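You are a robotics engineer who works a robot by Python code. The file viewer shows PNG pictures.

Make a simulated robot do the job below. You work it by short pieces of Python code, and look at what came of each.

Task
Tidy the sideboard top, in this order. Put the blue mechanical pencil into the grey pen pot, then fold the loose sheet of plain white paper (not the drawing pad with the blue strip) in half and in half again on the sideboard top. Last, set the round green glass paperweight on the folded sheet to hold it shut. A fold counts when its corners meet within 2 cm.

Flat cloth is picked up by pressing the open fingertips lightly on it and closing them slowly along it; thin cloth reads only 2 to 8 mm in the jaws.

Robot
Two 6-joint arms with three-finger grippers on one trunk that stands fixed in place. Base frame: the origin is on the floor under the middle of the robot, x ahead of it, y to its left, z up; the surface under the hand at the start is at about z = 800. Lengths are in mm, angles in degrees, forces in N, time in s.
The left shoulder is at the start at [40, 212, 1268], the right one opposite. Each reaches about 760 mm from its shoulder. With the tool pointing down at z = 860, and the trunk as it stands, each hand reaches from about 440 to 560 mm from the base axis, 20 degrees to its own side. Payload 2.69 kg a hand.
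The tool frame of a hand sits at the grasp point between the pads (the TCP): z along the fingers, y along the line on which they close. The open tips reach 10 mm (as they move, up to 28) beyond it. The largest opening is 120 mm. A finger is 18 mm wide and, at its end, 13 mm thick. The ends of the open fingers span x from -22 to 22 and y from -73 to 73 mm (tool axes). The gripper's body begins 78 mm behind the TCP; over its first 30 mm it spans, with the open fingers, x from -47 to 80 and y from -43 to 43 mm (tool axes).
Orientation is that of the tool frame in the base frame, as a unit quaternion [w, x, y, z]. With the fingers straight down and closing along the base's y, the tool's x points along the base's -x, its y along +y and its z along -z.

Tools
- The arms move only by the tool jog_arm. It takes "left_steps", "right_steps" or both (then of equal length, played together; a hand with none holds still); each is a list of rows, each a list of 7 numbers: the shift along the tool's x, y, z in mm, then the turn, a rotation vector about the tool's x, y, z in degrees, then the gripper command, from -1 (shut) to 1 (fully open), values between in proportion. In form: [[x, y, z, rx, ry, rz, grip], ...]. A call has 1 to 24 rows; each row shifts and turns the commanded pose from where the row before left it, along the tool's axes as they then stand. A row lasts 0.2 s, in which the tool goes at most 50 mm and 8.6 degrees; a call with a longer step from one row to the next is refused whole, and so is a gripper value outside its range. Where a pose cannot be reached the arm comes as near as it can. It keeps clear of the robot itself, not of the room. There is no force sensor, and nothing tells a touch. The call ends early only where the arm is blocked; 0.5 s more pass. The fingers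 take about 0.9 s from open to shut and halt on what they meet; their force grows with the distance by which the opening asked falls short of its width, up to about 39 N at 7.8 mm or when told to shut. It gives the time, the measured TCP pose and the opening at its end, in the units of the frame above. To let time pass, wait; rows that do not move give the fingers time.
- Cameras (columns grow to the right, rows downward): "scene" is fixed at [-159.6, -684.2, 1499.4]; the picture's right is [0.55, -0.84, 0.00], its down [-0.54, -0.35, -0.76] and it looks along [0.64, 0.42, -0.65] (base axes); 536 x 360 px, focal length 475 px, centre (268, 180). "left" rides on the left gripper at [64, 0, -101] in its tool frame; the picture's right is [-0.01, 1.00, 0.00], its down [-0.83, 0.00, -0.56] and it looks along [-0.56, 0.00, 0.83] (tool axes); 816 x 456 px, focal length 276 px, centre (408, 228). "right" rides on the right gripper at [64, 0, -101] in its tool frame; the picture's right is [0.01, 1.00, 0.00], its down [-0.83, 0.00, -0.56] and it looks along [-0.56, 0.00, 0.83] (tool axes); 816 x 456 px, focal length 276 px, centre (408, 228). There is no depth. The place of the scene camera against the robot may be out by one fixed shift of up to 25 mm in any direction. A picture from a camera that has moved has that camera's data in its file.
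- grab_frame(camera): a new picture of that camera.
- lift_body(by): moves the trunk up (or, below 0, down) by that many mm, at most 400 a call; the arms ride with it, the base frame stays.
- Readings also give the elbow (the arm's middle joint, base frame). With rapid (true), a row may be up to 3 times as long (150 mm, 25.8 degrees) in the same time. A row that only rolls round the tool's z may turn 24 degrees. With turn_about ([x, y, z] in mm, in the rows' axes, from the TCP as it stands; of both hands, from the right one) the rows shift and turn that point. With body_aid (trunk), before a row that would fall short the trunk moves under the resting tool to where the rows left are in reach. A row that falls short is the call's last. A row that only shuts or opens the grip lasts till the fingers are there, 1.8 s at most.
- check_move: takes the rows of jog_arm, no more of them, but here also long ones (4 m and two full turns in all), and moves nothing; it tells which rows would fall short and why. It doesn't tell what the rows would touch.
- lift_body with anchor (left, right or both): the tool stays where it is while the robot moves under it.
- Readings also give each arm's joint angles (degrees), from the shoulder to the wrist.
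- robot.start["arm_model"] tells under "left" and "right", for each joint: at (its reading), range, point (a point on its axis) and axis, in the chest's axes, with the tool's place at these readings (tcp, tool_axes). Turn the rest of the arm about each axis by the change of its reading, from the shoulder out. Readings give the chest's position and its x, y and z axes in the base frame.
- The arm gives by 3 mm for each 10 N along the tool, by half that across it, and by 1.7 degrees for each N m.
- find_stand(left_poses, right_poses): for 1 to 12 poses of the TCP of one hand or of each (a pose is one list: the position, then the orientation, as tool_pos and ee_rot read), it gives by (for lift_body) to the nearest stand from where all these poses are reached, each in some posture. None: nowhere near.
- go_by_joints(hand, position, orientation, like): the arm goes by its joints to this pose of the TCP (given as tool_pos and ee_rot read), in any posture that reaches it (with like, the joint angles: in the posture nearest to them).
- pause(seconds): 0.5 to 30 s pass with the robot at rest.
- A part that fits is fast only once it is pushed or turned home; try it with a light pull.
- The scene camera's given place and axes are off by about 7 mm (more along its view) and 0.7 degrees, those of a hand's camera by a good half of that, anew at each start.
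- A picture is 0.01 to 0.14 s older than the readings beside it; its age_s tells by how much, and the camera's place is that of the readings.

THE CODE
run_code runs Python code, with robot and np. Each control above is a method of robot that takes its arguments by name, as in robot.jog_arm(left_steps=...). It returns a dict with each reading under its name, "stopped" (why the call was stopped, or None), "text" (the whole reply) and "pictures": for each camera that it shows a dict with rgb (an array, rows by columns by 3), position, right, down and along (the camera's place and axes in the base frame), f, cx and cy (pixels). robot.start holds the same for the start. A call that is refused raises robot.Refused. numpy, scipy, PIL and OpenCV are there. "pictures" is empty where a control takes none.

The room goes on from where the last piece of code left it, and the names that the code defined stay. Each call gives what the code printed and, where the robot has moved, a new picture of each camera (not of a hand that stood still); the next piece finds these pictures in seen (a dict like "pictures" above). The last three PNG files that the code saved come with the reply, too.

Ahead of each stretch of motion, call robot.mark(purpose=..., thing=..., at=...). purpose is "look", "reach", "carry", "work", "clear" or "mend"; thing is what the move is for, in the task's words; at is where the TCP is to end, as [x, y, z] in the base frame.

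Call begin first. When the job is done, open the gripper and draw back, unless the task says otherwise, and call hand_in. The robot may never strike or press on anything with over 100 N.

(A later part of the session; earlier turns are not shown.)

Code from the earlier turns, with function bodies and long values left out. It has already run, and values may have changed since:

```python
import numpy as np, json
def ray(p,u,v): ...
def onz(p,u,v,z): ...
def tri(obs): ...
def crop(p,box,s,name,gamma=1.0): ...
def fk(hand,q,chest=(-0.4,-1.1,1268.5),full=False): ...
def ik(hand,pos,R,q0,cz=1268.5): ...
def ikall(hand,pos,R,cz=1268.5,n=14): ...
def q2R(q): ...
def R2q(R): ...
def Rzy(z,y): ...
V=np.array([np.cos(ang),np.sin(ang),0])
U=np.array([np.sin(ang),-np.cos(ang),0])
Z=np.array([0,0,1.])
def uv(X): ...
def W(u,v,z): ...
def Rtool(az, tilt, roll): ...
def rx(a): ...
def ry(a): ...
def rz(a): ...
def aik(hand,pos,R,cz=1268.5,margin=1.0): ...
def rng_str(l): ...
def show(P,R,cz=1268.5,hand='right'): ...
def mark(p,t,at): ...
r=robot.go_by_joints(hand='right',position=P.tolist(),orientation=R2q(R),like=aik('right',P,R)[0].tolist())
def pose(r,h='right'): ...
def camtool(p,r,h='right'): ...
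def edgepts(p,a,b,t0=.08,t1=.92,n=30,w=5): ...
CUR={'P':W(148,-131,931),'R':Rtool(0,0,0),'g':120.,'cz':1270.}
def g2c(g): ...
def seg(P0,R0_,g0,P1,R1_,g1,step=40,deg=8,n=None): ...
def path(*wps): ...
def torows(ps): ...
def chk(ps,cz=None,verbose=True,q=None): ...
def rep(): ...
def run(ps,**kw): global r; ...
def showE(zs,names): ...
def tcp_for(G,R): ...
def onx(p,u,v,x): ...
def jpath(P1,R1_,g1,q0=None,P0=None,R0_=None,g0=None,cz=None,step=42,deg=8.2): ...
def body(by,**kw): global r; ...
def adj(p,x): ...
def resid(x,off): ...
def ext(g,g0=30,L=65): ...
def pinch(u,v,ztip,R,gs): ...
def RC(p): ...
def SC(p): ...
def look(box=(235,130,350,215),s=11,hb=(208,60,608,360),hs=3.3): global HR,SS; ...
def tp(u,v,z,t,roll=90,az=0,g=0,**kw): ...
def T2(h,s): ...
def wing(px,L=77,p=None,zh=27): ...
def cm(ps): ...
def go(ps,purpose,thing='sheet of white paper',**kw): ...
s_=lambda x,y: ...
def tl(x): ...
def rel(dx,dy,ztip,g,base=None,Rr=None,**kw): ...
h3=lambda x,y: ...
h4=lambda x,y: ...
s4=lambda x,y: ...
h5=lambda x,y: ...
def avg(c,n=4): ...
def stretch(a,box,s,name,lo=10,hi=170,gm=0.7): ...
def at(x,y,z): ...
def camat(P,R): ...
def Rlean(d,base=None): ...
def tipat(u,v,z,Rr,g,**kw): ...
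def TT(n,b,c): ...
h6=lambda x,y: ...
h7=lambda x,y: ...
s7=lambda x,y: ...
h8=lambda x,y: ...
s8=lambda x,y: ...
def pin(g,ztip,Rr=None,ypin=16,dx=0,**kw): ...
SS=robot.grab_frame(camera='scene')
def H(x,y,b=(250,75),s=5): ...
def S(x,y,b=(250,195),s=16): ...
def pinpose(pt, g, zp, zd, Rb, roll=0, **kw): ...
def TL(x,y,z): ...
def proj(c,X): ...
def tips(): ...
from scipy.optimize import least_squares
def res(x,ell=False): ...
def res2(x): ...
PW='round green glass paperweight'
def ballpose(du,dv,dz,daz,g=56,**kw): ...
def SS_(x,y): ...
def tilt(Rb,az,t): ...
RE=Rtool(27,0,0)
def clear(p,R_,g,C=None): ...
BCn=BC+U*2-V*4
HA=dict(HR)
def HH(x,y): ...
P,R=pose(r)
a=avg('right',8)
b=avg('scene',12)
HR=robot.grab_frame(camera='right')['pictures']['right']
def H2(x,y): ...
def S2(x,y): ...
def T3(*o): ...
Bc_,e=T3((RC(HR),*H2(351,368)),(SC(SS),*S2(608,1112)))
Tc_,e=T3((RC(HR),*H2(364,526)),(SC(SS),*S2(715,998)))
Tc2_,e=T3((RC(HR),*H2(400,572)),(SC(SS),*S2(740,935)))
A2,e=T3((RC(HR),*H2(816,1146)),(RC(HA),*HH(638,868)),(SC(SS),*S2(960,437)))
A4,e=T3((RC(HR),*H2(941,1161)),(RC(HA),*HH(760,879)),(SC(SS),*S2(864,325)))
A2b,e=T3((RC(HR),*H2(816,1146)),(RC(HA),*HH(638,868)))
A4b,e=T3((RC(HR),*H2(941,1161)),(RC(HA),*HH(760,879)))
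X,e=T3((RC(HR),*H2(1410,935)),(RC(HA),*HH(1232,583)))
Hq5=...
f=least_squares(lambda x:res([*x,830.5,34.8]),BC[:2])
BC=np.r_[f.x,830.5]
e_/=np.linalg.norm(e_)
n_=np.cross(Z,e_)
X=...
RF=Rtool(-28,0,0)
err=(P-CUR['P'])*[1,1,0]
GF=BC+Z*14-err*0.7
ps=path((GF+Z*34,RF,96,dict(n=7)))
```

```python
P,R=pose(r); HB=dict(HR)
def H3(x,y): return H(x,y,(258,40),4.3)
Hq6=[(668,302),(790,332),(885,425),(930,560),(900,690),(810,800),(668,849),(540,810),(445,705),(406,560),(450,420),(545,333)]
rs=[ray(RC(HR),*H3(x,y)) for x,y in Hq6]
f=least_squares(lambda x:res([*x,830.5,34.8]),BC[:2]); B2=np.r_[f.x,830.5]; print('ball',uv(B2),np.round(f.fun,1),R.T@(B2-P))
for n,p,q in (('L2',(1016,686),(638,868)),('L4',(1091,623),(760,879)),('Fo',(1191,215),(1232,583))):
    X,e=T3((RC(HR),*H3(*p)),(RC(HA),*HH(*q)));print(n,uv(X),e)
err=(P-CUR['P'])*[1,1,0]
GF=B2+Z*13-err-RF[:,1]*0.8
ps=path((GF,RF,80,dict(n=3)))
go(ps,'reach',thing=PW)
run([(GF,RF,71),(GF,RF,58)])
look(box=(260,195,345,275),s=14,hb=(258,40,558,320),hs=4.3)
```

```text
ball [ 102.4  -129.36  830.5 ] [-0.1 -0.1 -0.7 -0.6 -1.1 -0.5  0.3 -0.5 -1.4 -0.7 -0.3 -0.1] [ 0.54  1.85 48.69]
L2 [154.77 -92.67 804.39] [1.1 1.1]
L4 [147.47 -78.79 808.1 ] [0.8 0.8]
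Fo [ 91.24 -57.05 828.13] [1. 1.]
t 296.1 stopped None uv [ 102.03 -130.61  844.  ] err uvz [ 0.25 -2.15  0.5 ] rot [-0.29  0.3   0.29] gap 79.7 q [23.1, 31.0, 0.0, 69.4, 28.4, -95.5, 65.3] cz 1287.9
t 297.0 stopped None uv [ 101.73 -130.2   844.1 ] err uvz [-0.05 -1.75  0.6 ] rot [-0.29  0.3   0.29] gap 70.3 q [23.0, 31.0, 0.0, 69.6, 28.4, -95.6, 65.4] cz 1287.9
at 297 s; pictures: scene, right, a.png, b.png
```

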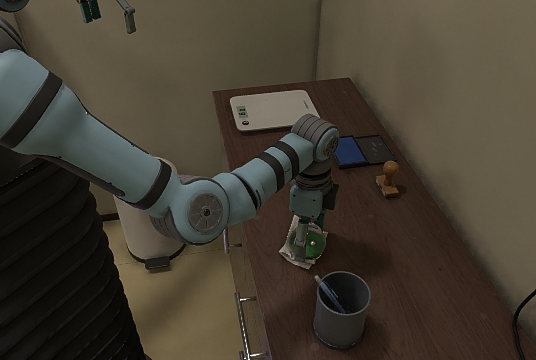

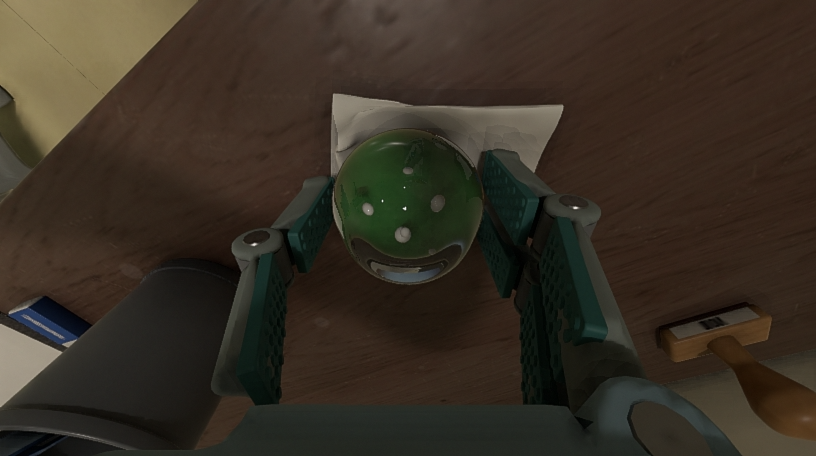

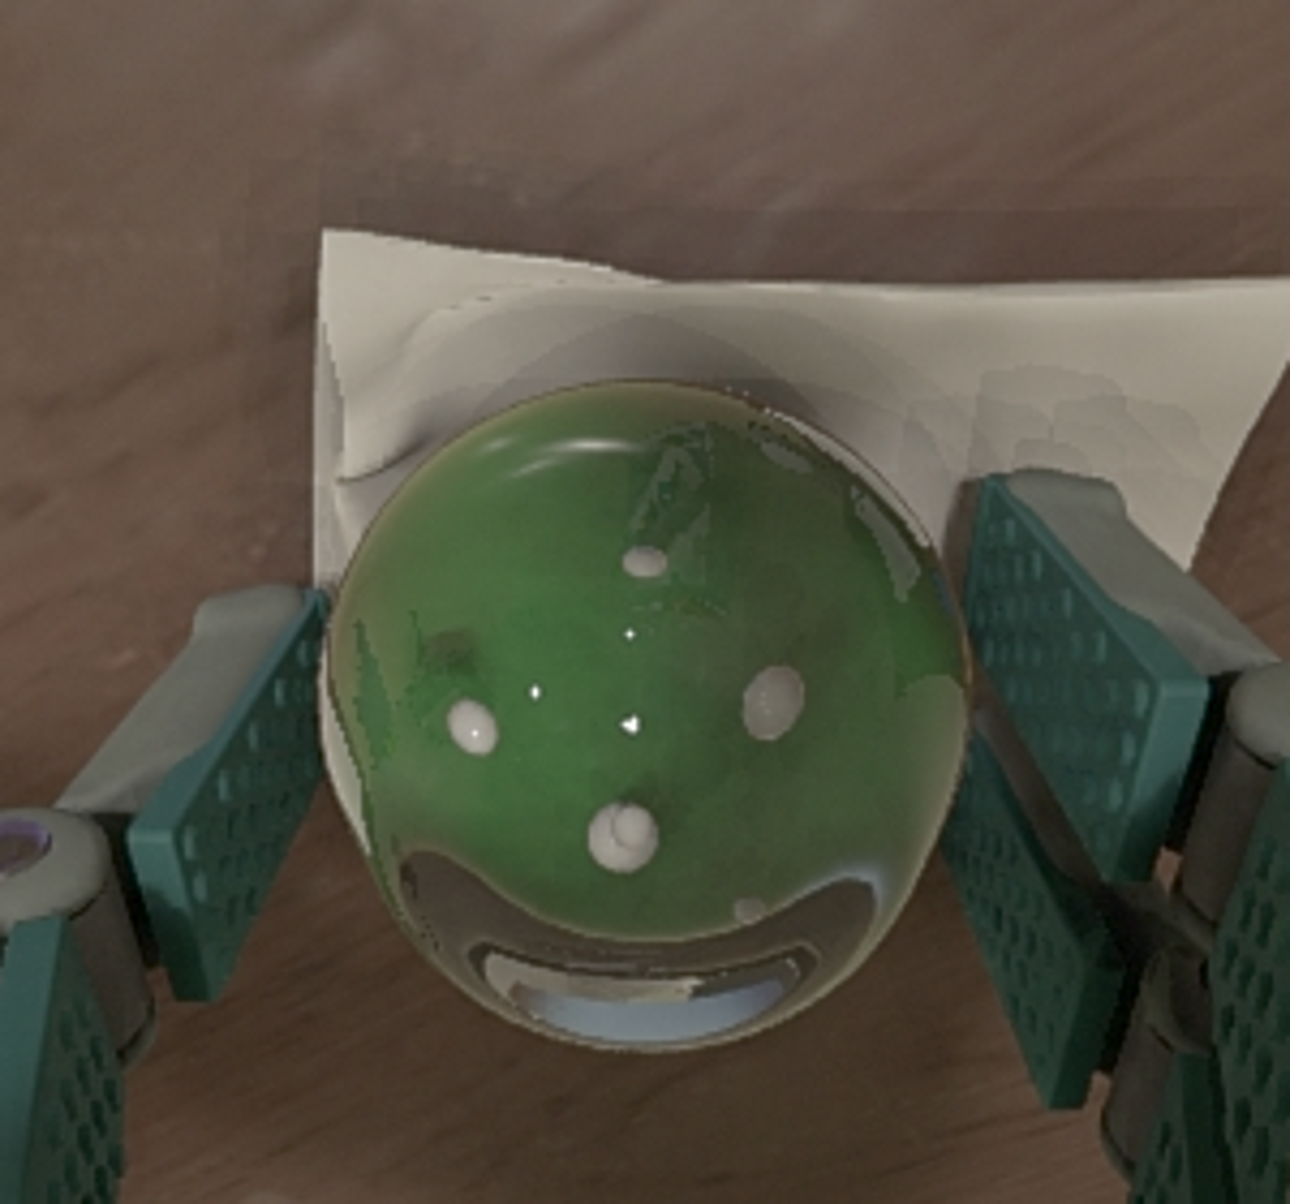

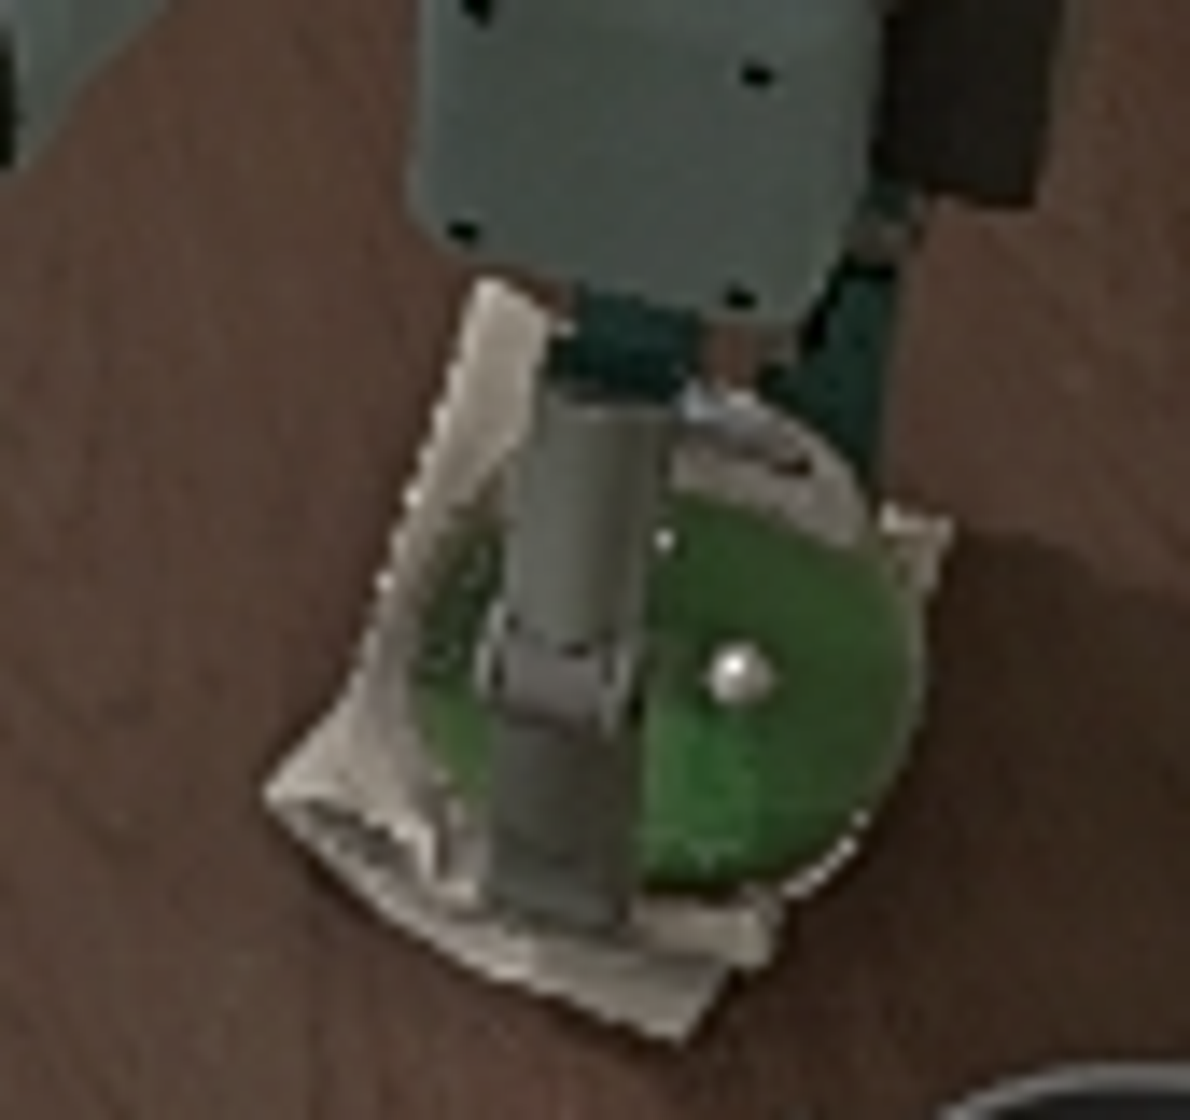

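```python
d=-n_*6-e_*9.2
ps=path((GF-Z*2,RF,58,dict(n=1)),(GF-Z*2+d,RF,58,dict(n=4)))
go(ps,'carry',thing=PW)
look(box=(260,195,345,275),s=14,hb=(258,40,608,320),hs=4.3)
```

```text
t 298.3 stopped None uv [ 101.38 -139.71  845.  ] err uvz [-0.13 -0.27  3.5 ] rot [0.   0.   0.29] gap 70.3 q [21.1, 32.6, 0.0, 71.1, 30.3, -94.9, 65.6] cz 1288.3
at 298 s; pictures: scene, right, a.png, b.png
```

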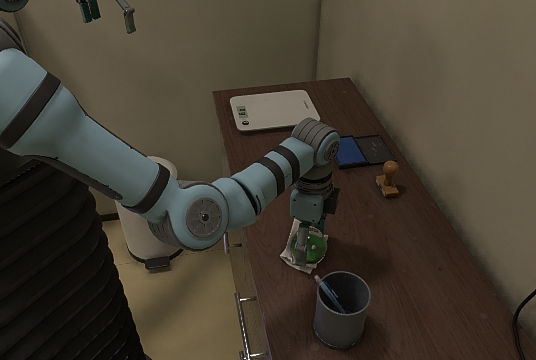

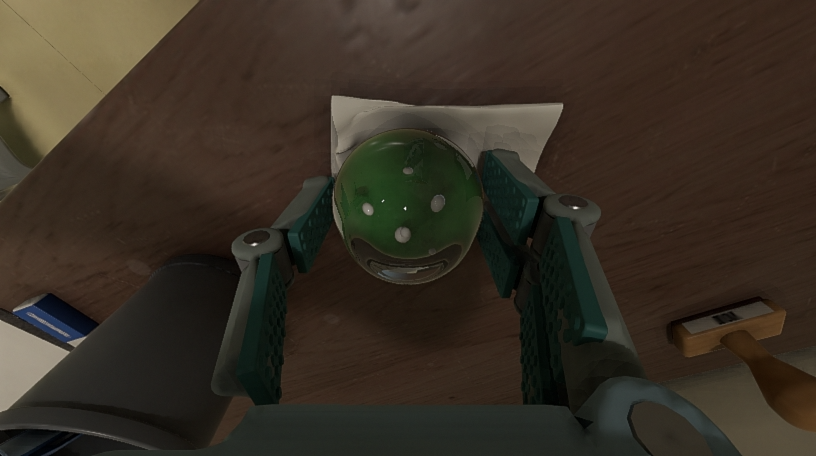

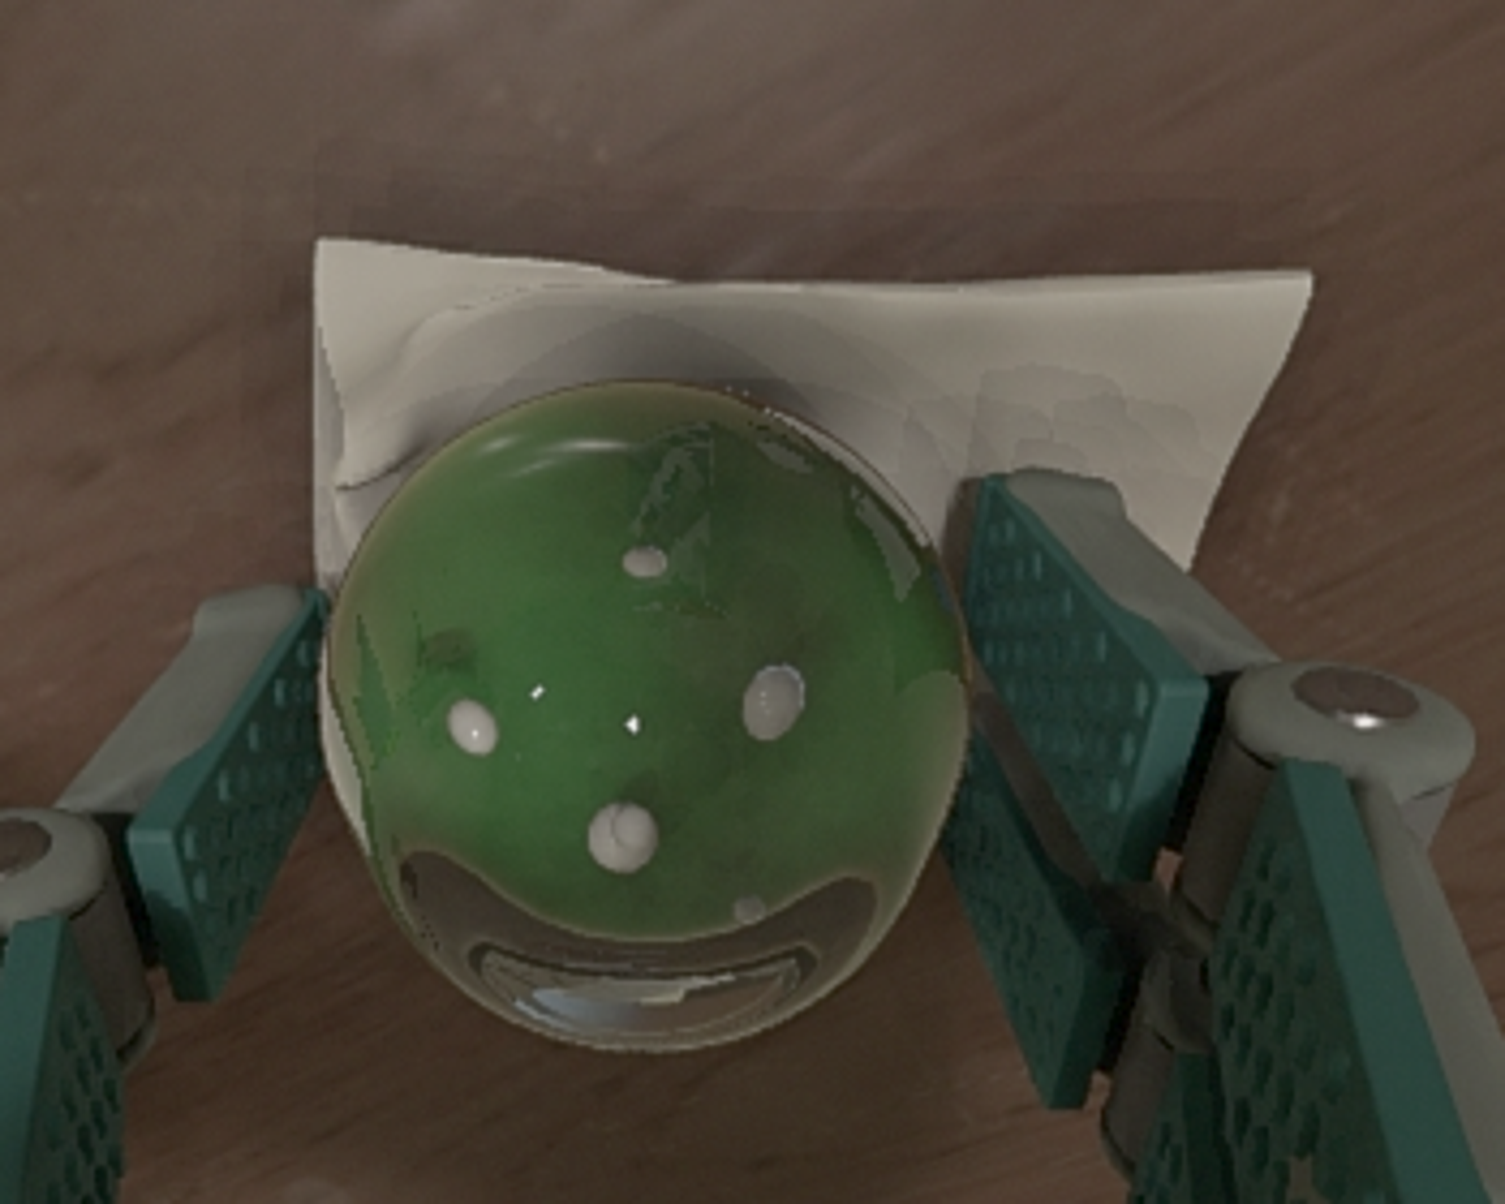

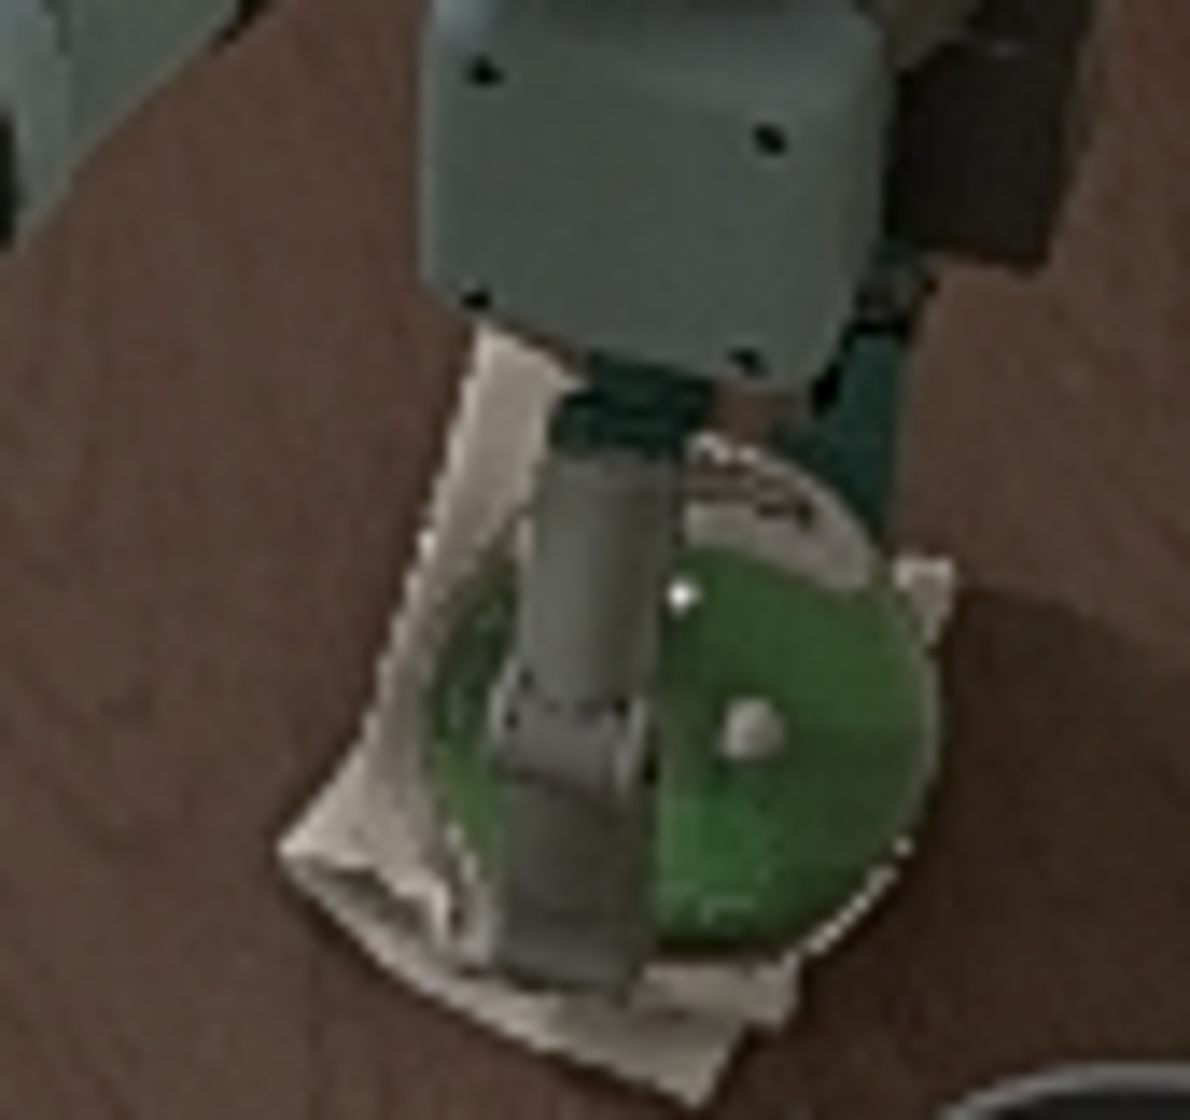

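```python
P,R=pose(r); BC=P+R@[0.3,0.8,13.5]; BC[2]=830.5; print(uv(BC))
RH=Rtool(-31,0,0); yh=RH[:,1]
def pin2(pt,g,zp,deg,Rb=None,**kw):
    # pt: xy of the pair's inner face; zp: commanded tip height of the pair; deg: tilt that raises the single finger
    Rr=Rlean(-deg,RH if Rb is None else Rb); tip=Rr@[0,g/2,ext(g)]; mid=Rr@[0,g/2+6.5,ext(g)]
    return (np.array([pt[0]-tip[0],pt[1]-tip[1],zp-mid[2]]),Rr,g,kw)
pt=BC+yh*57-RH[:,0]*3+V*1.8
P0=CUR['P'].copy()
mark('clear',PW,P0); run([(P0+Z*2,RF,88)])
ps=path((P0+Z*45+yh*4,RF,92,dict(n=2)),(P0+Z*58+yh*35,RH,60,dict(n=2)),pin2(pt,8,868,6,n=2),pin2(pt,4,838,6,n=2))
print([round(clear(*p),1) for p in ps]); print(chk(ps))
go(ps,'mend')
look(box=(260,195,345,285),s=13,hb=(208,60,568,320),hs=4)
```

```text
[ 101.48 -138.86  830.5 ]
t 299.0 stopped None uv [ 101.29 -143.39  845.  ] err uvz [-0.22 -3.96  1.5 ] rot [0.   0.   0.29] gap 88.1 q [20.7, 32.9, 0.0, 71.7, 30.6, -95.0, 65.8] cz 1287.3
[np.float64(11.5), np.float64(21.3), np.float64(8.9), np.float64(8.9), np.float64(9.1), np.float64(20.6), np.float64(12.5), np.float64(8.4)]
0 [ 102.53 -137.72  865.  ] [ 22  34  75  32 -99  68] 4
1 [ 103.56 -136.01  886.5 ] [  23   35   78   33 -103   69] 4
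2 [ 111.55 -122.72  893.  ] [  27   33   75   30 -104   69] 4
3 [ 119.53 -109.43  899.5 ] [  30   31   71   27 -104   69] 4
4 [ 126.17 -100.08  897.76] [  36   28   63   22 -104   66] 8
5 [132.82 -90.73 896.01] [  42   25   52   16 -103   63] 10
6 [133.32 -89.89 880.72] [ 43  25  48  15 -99  62] 4
7 [133.82 -89.06 865.43] [ 44  24  43  14 -95  62] 5
True
t 301.4 stopped None uv [134.25 -90.05 865.5 ] err uvz [ 0.42 -0.99  0.07] rot [-0.18 -0.06 -0.02] gap 4.8 q [43.4, 24.2, 0.0, 43.8, 14.3, -95.0, 61.7] cz 1287.3
at 301 s; pictures: scene, right, a.png, b.png
```

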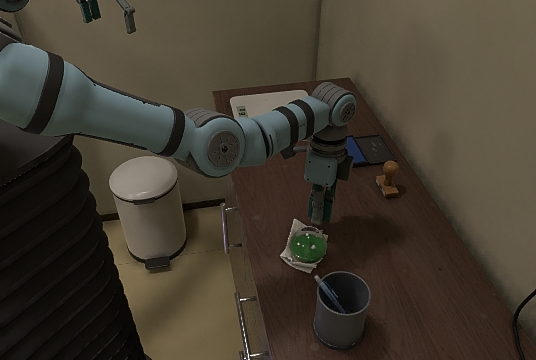

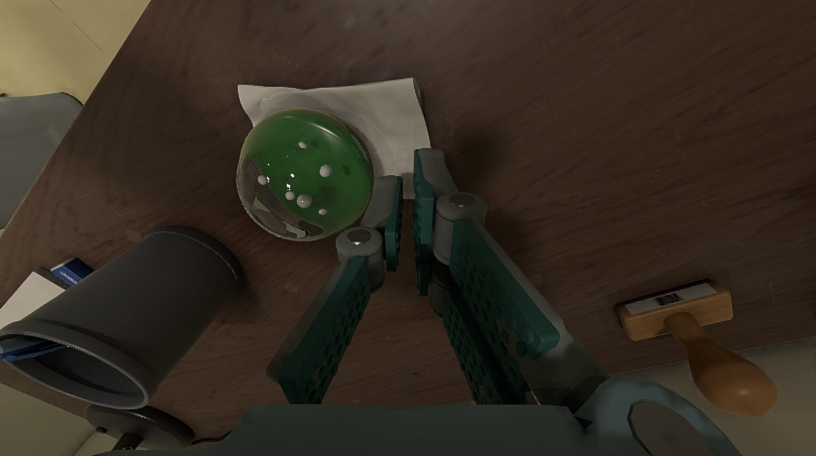

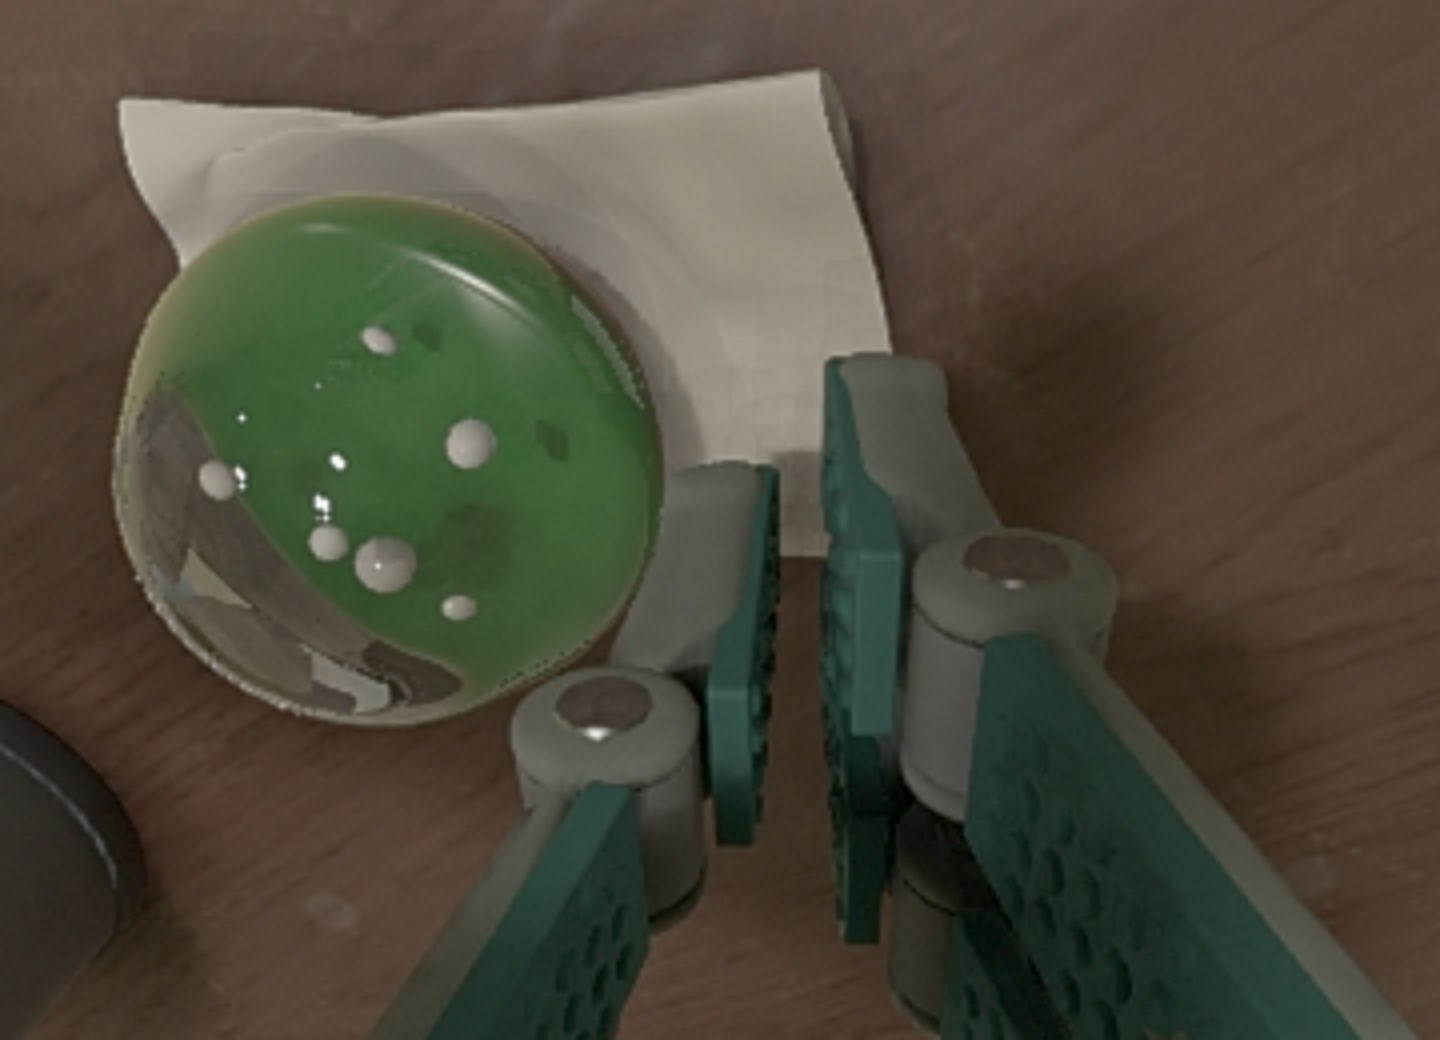

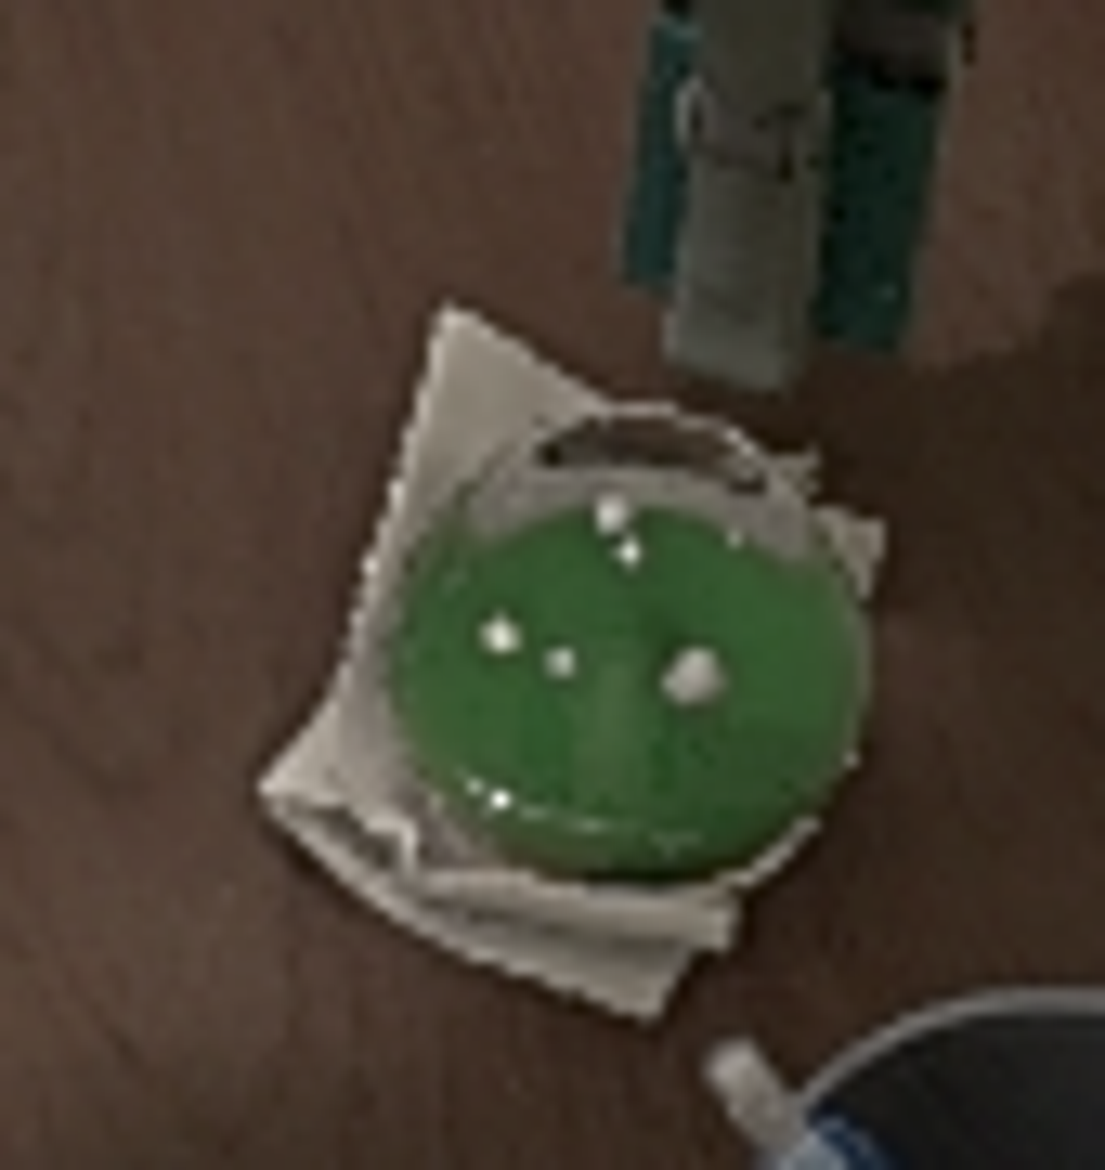

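```python
print(CUR)
print(BC, uv(BC))
```

```text
{'P': array([ 447.45, -415.42,  865.43]), 'R': array([[-0.19,  0.98, -0.1 ],
       [ 0.98,  0.19, -0.02],
       [ 0.  , -0.1 , -0.99]]), 'g': np.float64(4.0), 'cz': 1287.3}
[ 388.8  -424.71  830.5 ] [ 101.48 -138.86  830.5 ]
at 301 s; pictures: none, as the robot has not moved
```

```python
look()
P,R=pose(r); print(uv(P),r['right_finger_gap']); tips()
print(pt, uv(np.array([pt[0],pt[1],800])))
from PIL import Image
Image.fromarray(SS['rgb']).resize((1608,1080),Image.LANCZOS).save('c.png')
print(e_,n_,U,V)
```

```text
[134.25 -90.05 865.5 ] 4.8
pin [ 128.27 -100.11  839.84] pair [148.54 -91.64 837.97] [126.25 -78.25 837.9 ]
[ 446.66 -415.58  830.5 ] [133.41 -89.75 800.  ]
[0.99 0.13 0.  ] [-0.13  0.99  0.  ] [ 0.67 -0.74  0.  ] [0.74 0.67 0.  ]
at 301 s; pictures: a.png, b.png, c.png
```

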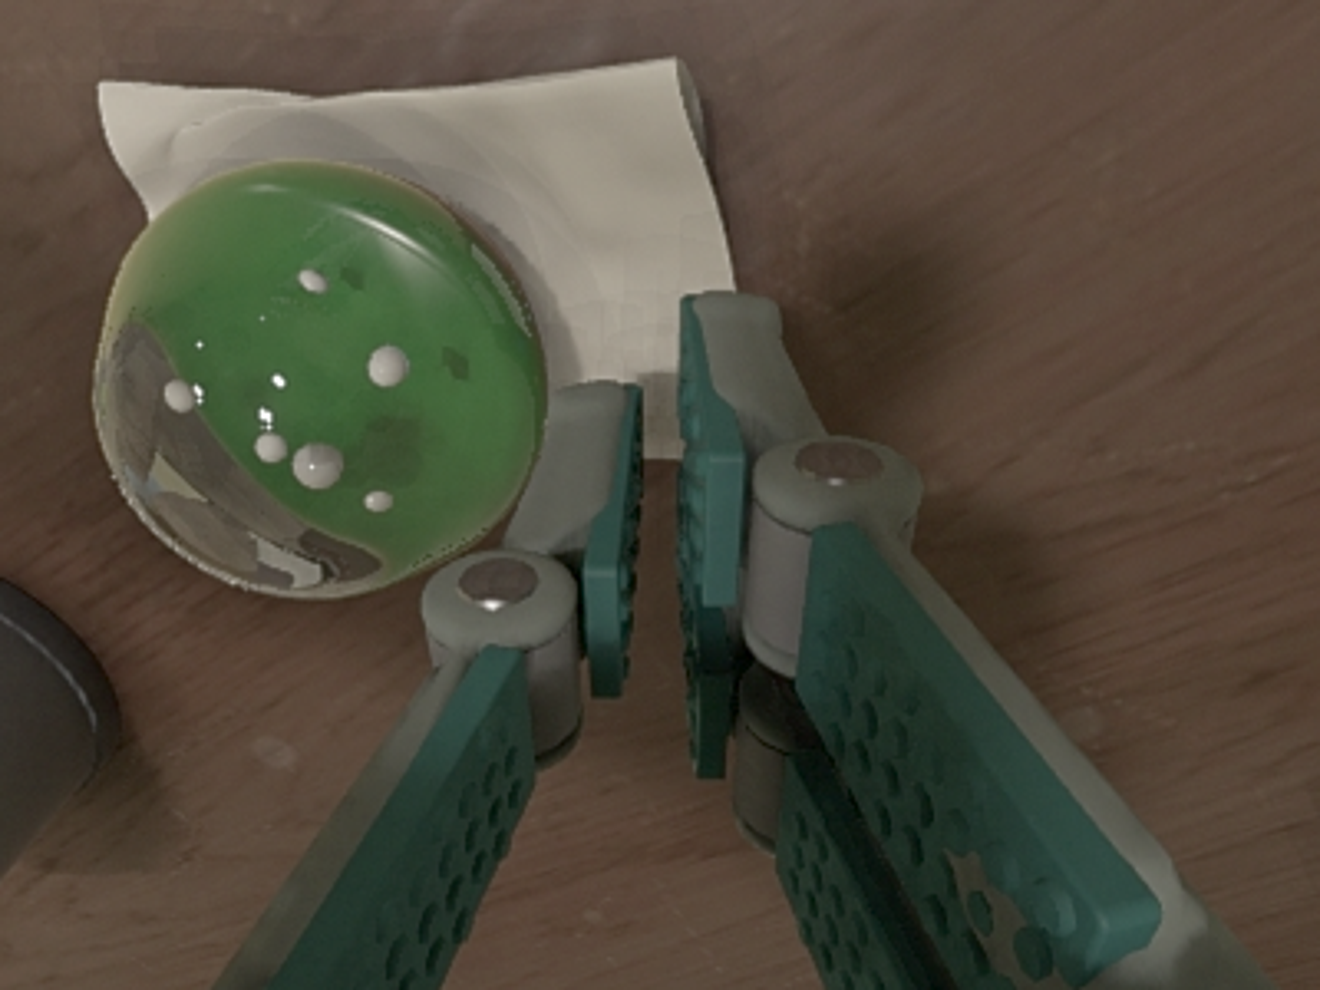

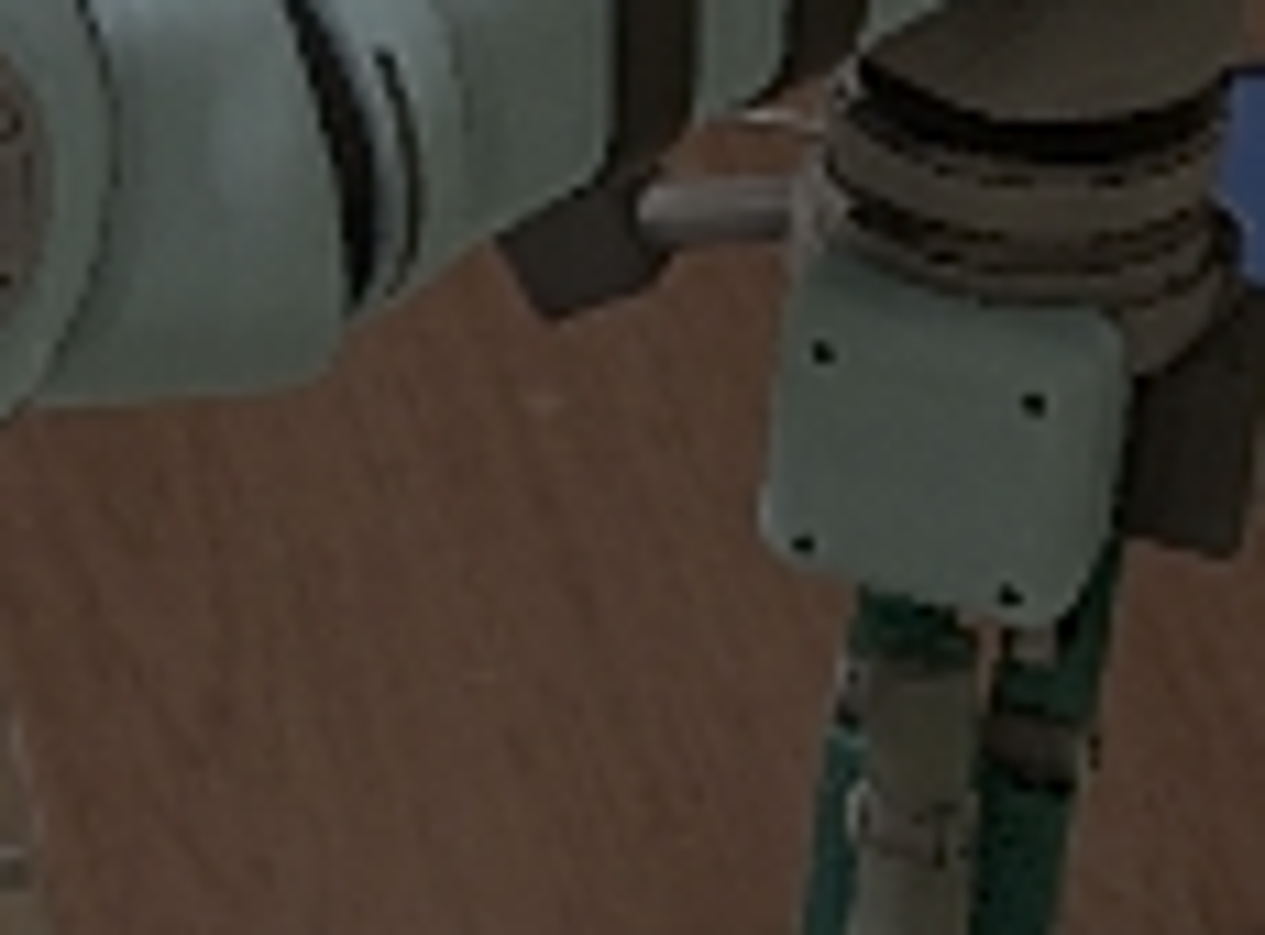

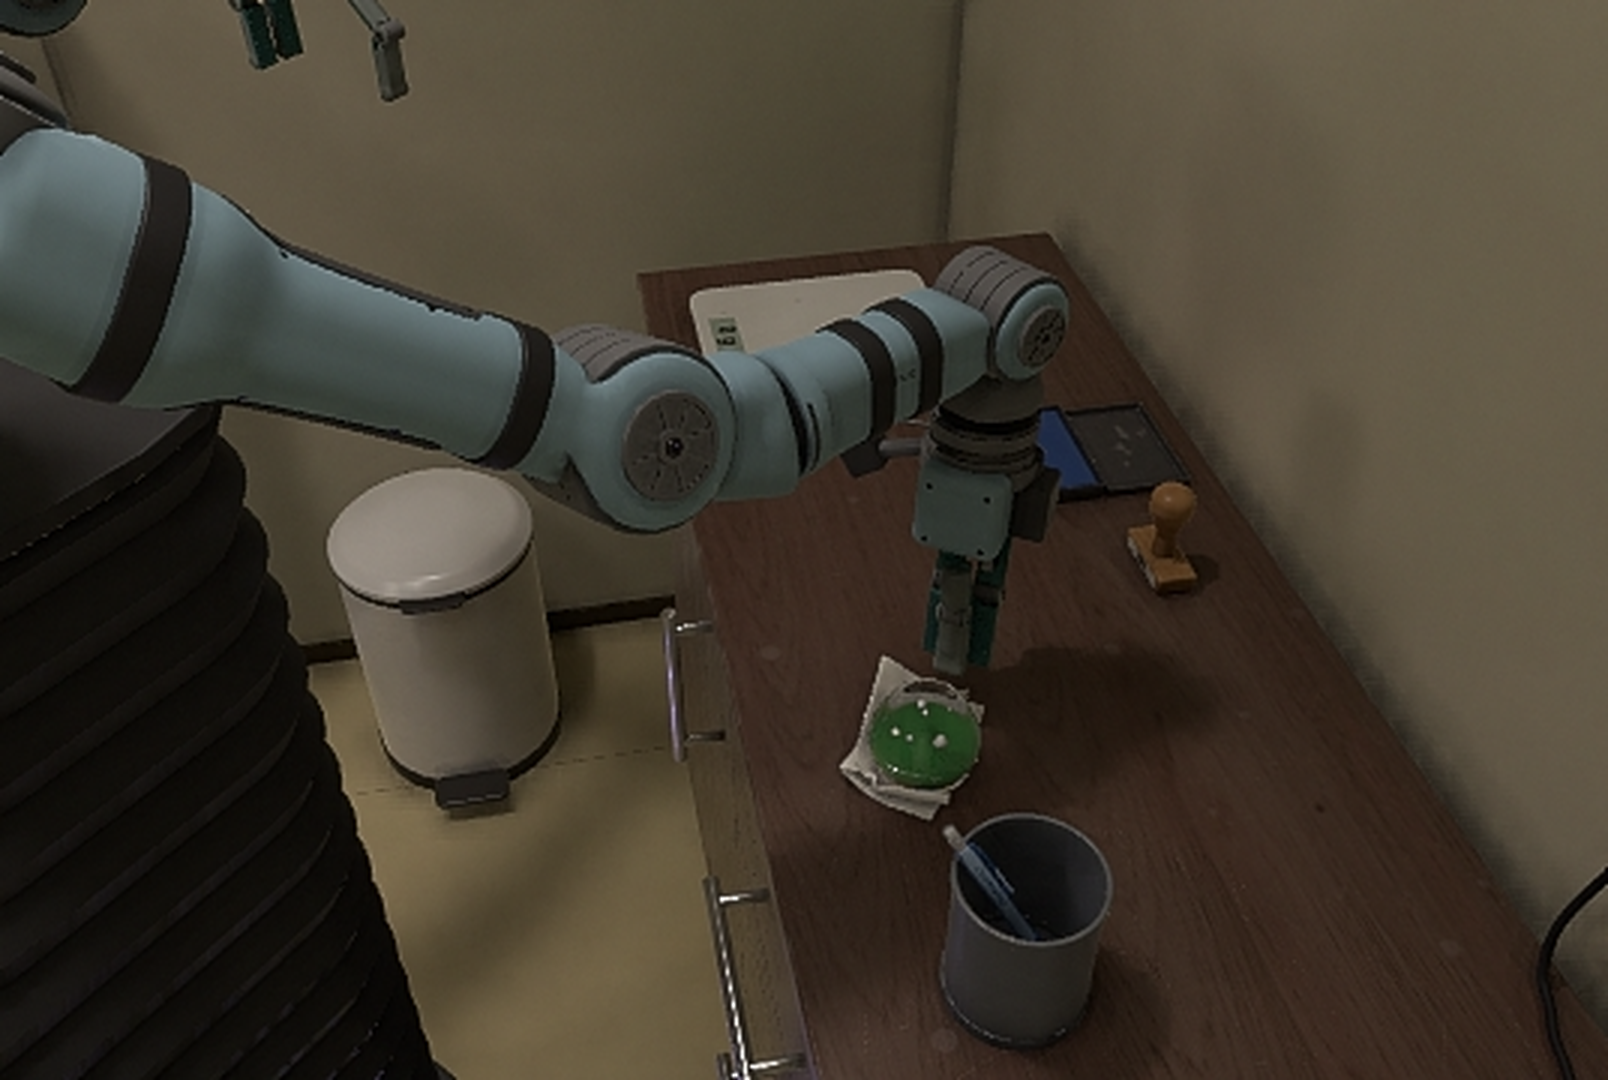

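```python
from PIL import ImageDraw
def proj(c,X):
    d=np.array(X)-np.array(c['position']); z=d@np.array(c['along'])
    return np.array([c['cx']+c['f']*(d@np.array(c['right']))/z, c['cy']+c['f']*(d@np.array(c['down']))/z])
c=RC(HR)
im=Image.open('a.png').convert('RGB'); dr=ImageDraw.Draw(im)
def px(X): p=proj(c,X); return ((p[0]+0.5-208)*3.3,(p[1]+0.5-60)*3.3)
P,R=pose(r); g=r['right_finger_gap']
for dz,col in ((0,'yellow'),(-36,'red')):
    for xs,sy in (((-9,9),-1),((-22,-4),1),((4,22),1)):
        q=[P+R@[x,sy*y,ext(g)]+Z*dz for x,y in ((xs[0],g/2),(xs[1],g/2),(xs[1],g/2+13),(xs[0],g/2+13),(xs[0],g/2))]
        dr.line([px(a) for a in q],fill=col,width=2)
for nm,X in (('L2',W(153,-103,801)),('ball',BC)):
    a=px(X); dr.ellipse([a[0]-4,a[1]-4,a[0]+4,a[1]+4],outline='cyan')
im.save('a.png')
```

```text
at 301 s; pictures: a.png
```

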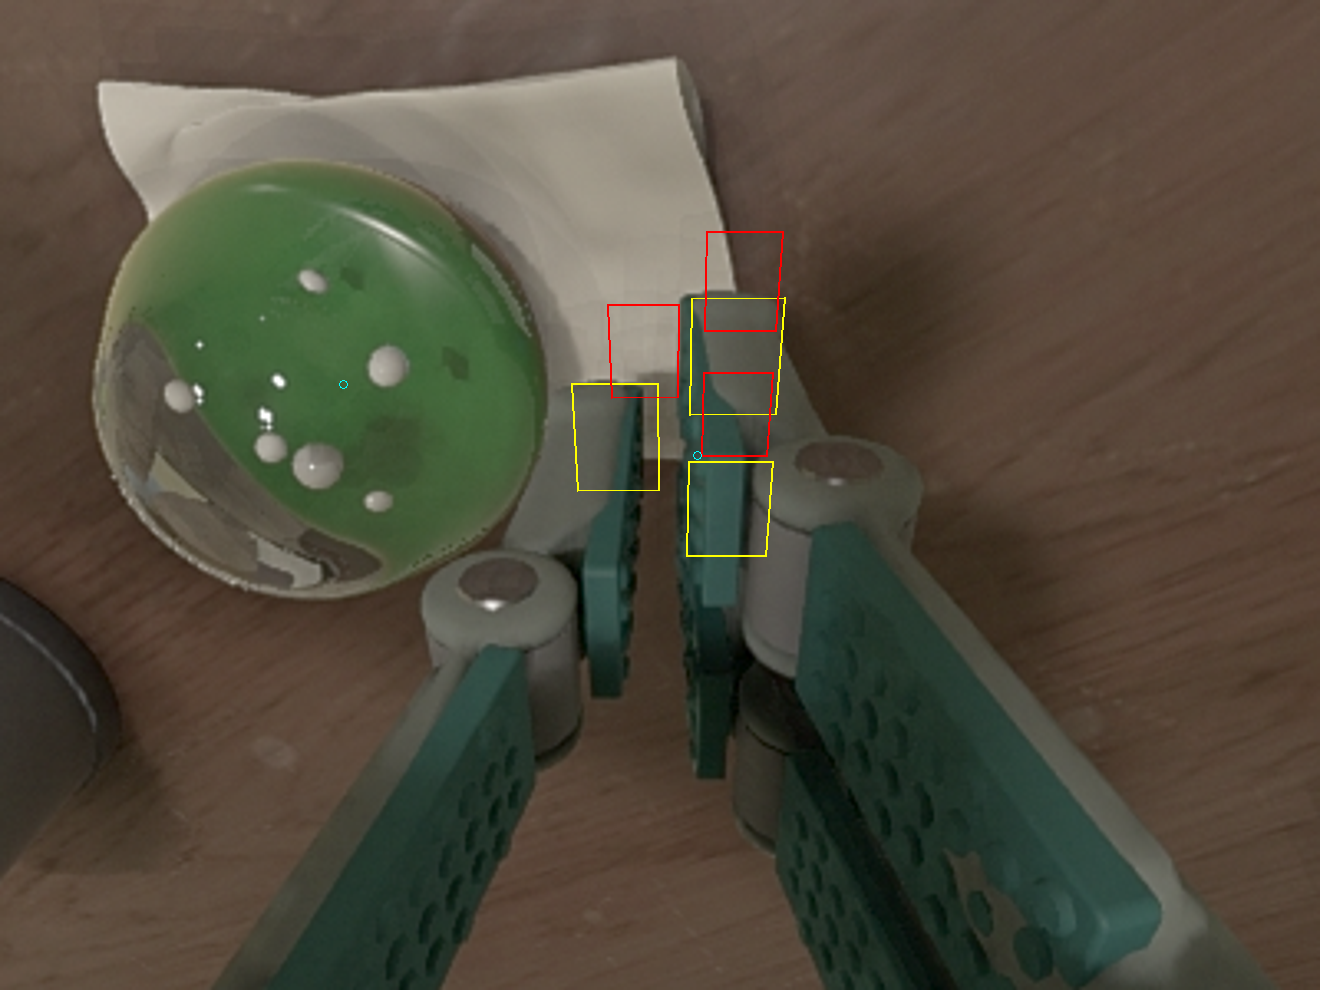

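```python
yh=RH[:,1].copy(); print(yh)
pt=np.array(pt)-yh*3.0
ps=path(pin2(pt,0.5,815,6,n=2),pin2(pt,0.5,804,6,n=2),pin2(pt,0.5,798.5,6,n=3))
for p_ in ps: print(uv(p_[0]),round(clear(*p_),1))
go(ps,'work',thing='folded sheet')
tips(); look(box=(260,200,345,285),s=12)
```

```text
[0.98 0.19 0.  ]
[133.49 -89.62 853.65] 7.5
[133.15 -90.17 841.87] 8.9
[133.15 -90.17 836.37] 9.4
[133.15 -90.17 830.87] 10.0
[133.15 -90.17 829.03] 10.2
[133.15 -90.17 827.2 ] 10.4
[133.15 -90.17 825.37] 10.5
t 303.1 stopped None uv [133.26 -90.1  828.5 ] err uvz [0.11 0.07 3.13] rot [-0.16 -0.17 -0.01] gap 0.0 q [47.8, 22.6, 0.0, 26.4, 12.0, -82.0, 58.9] cz 1287.2
pin [128.59 -98.06 803.09] pair [146.4  -93.68 801.77] [124.12 -80.29 801.66]
at 303 s; pictures: scene, right, a.png, b.png
```

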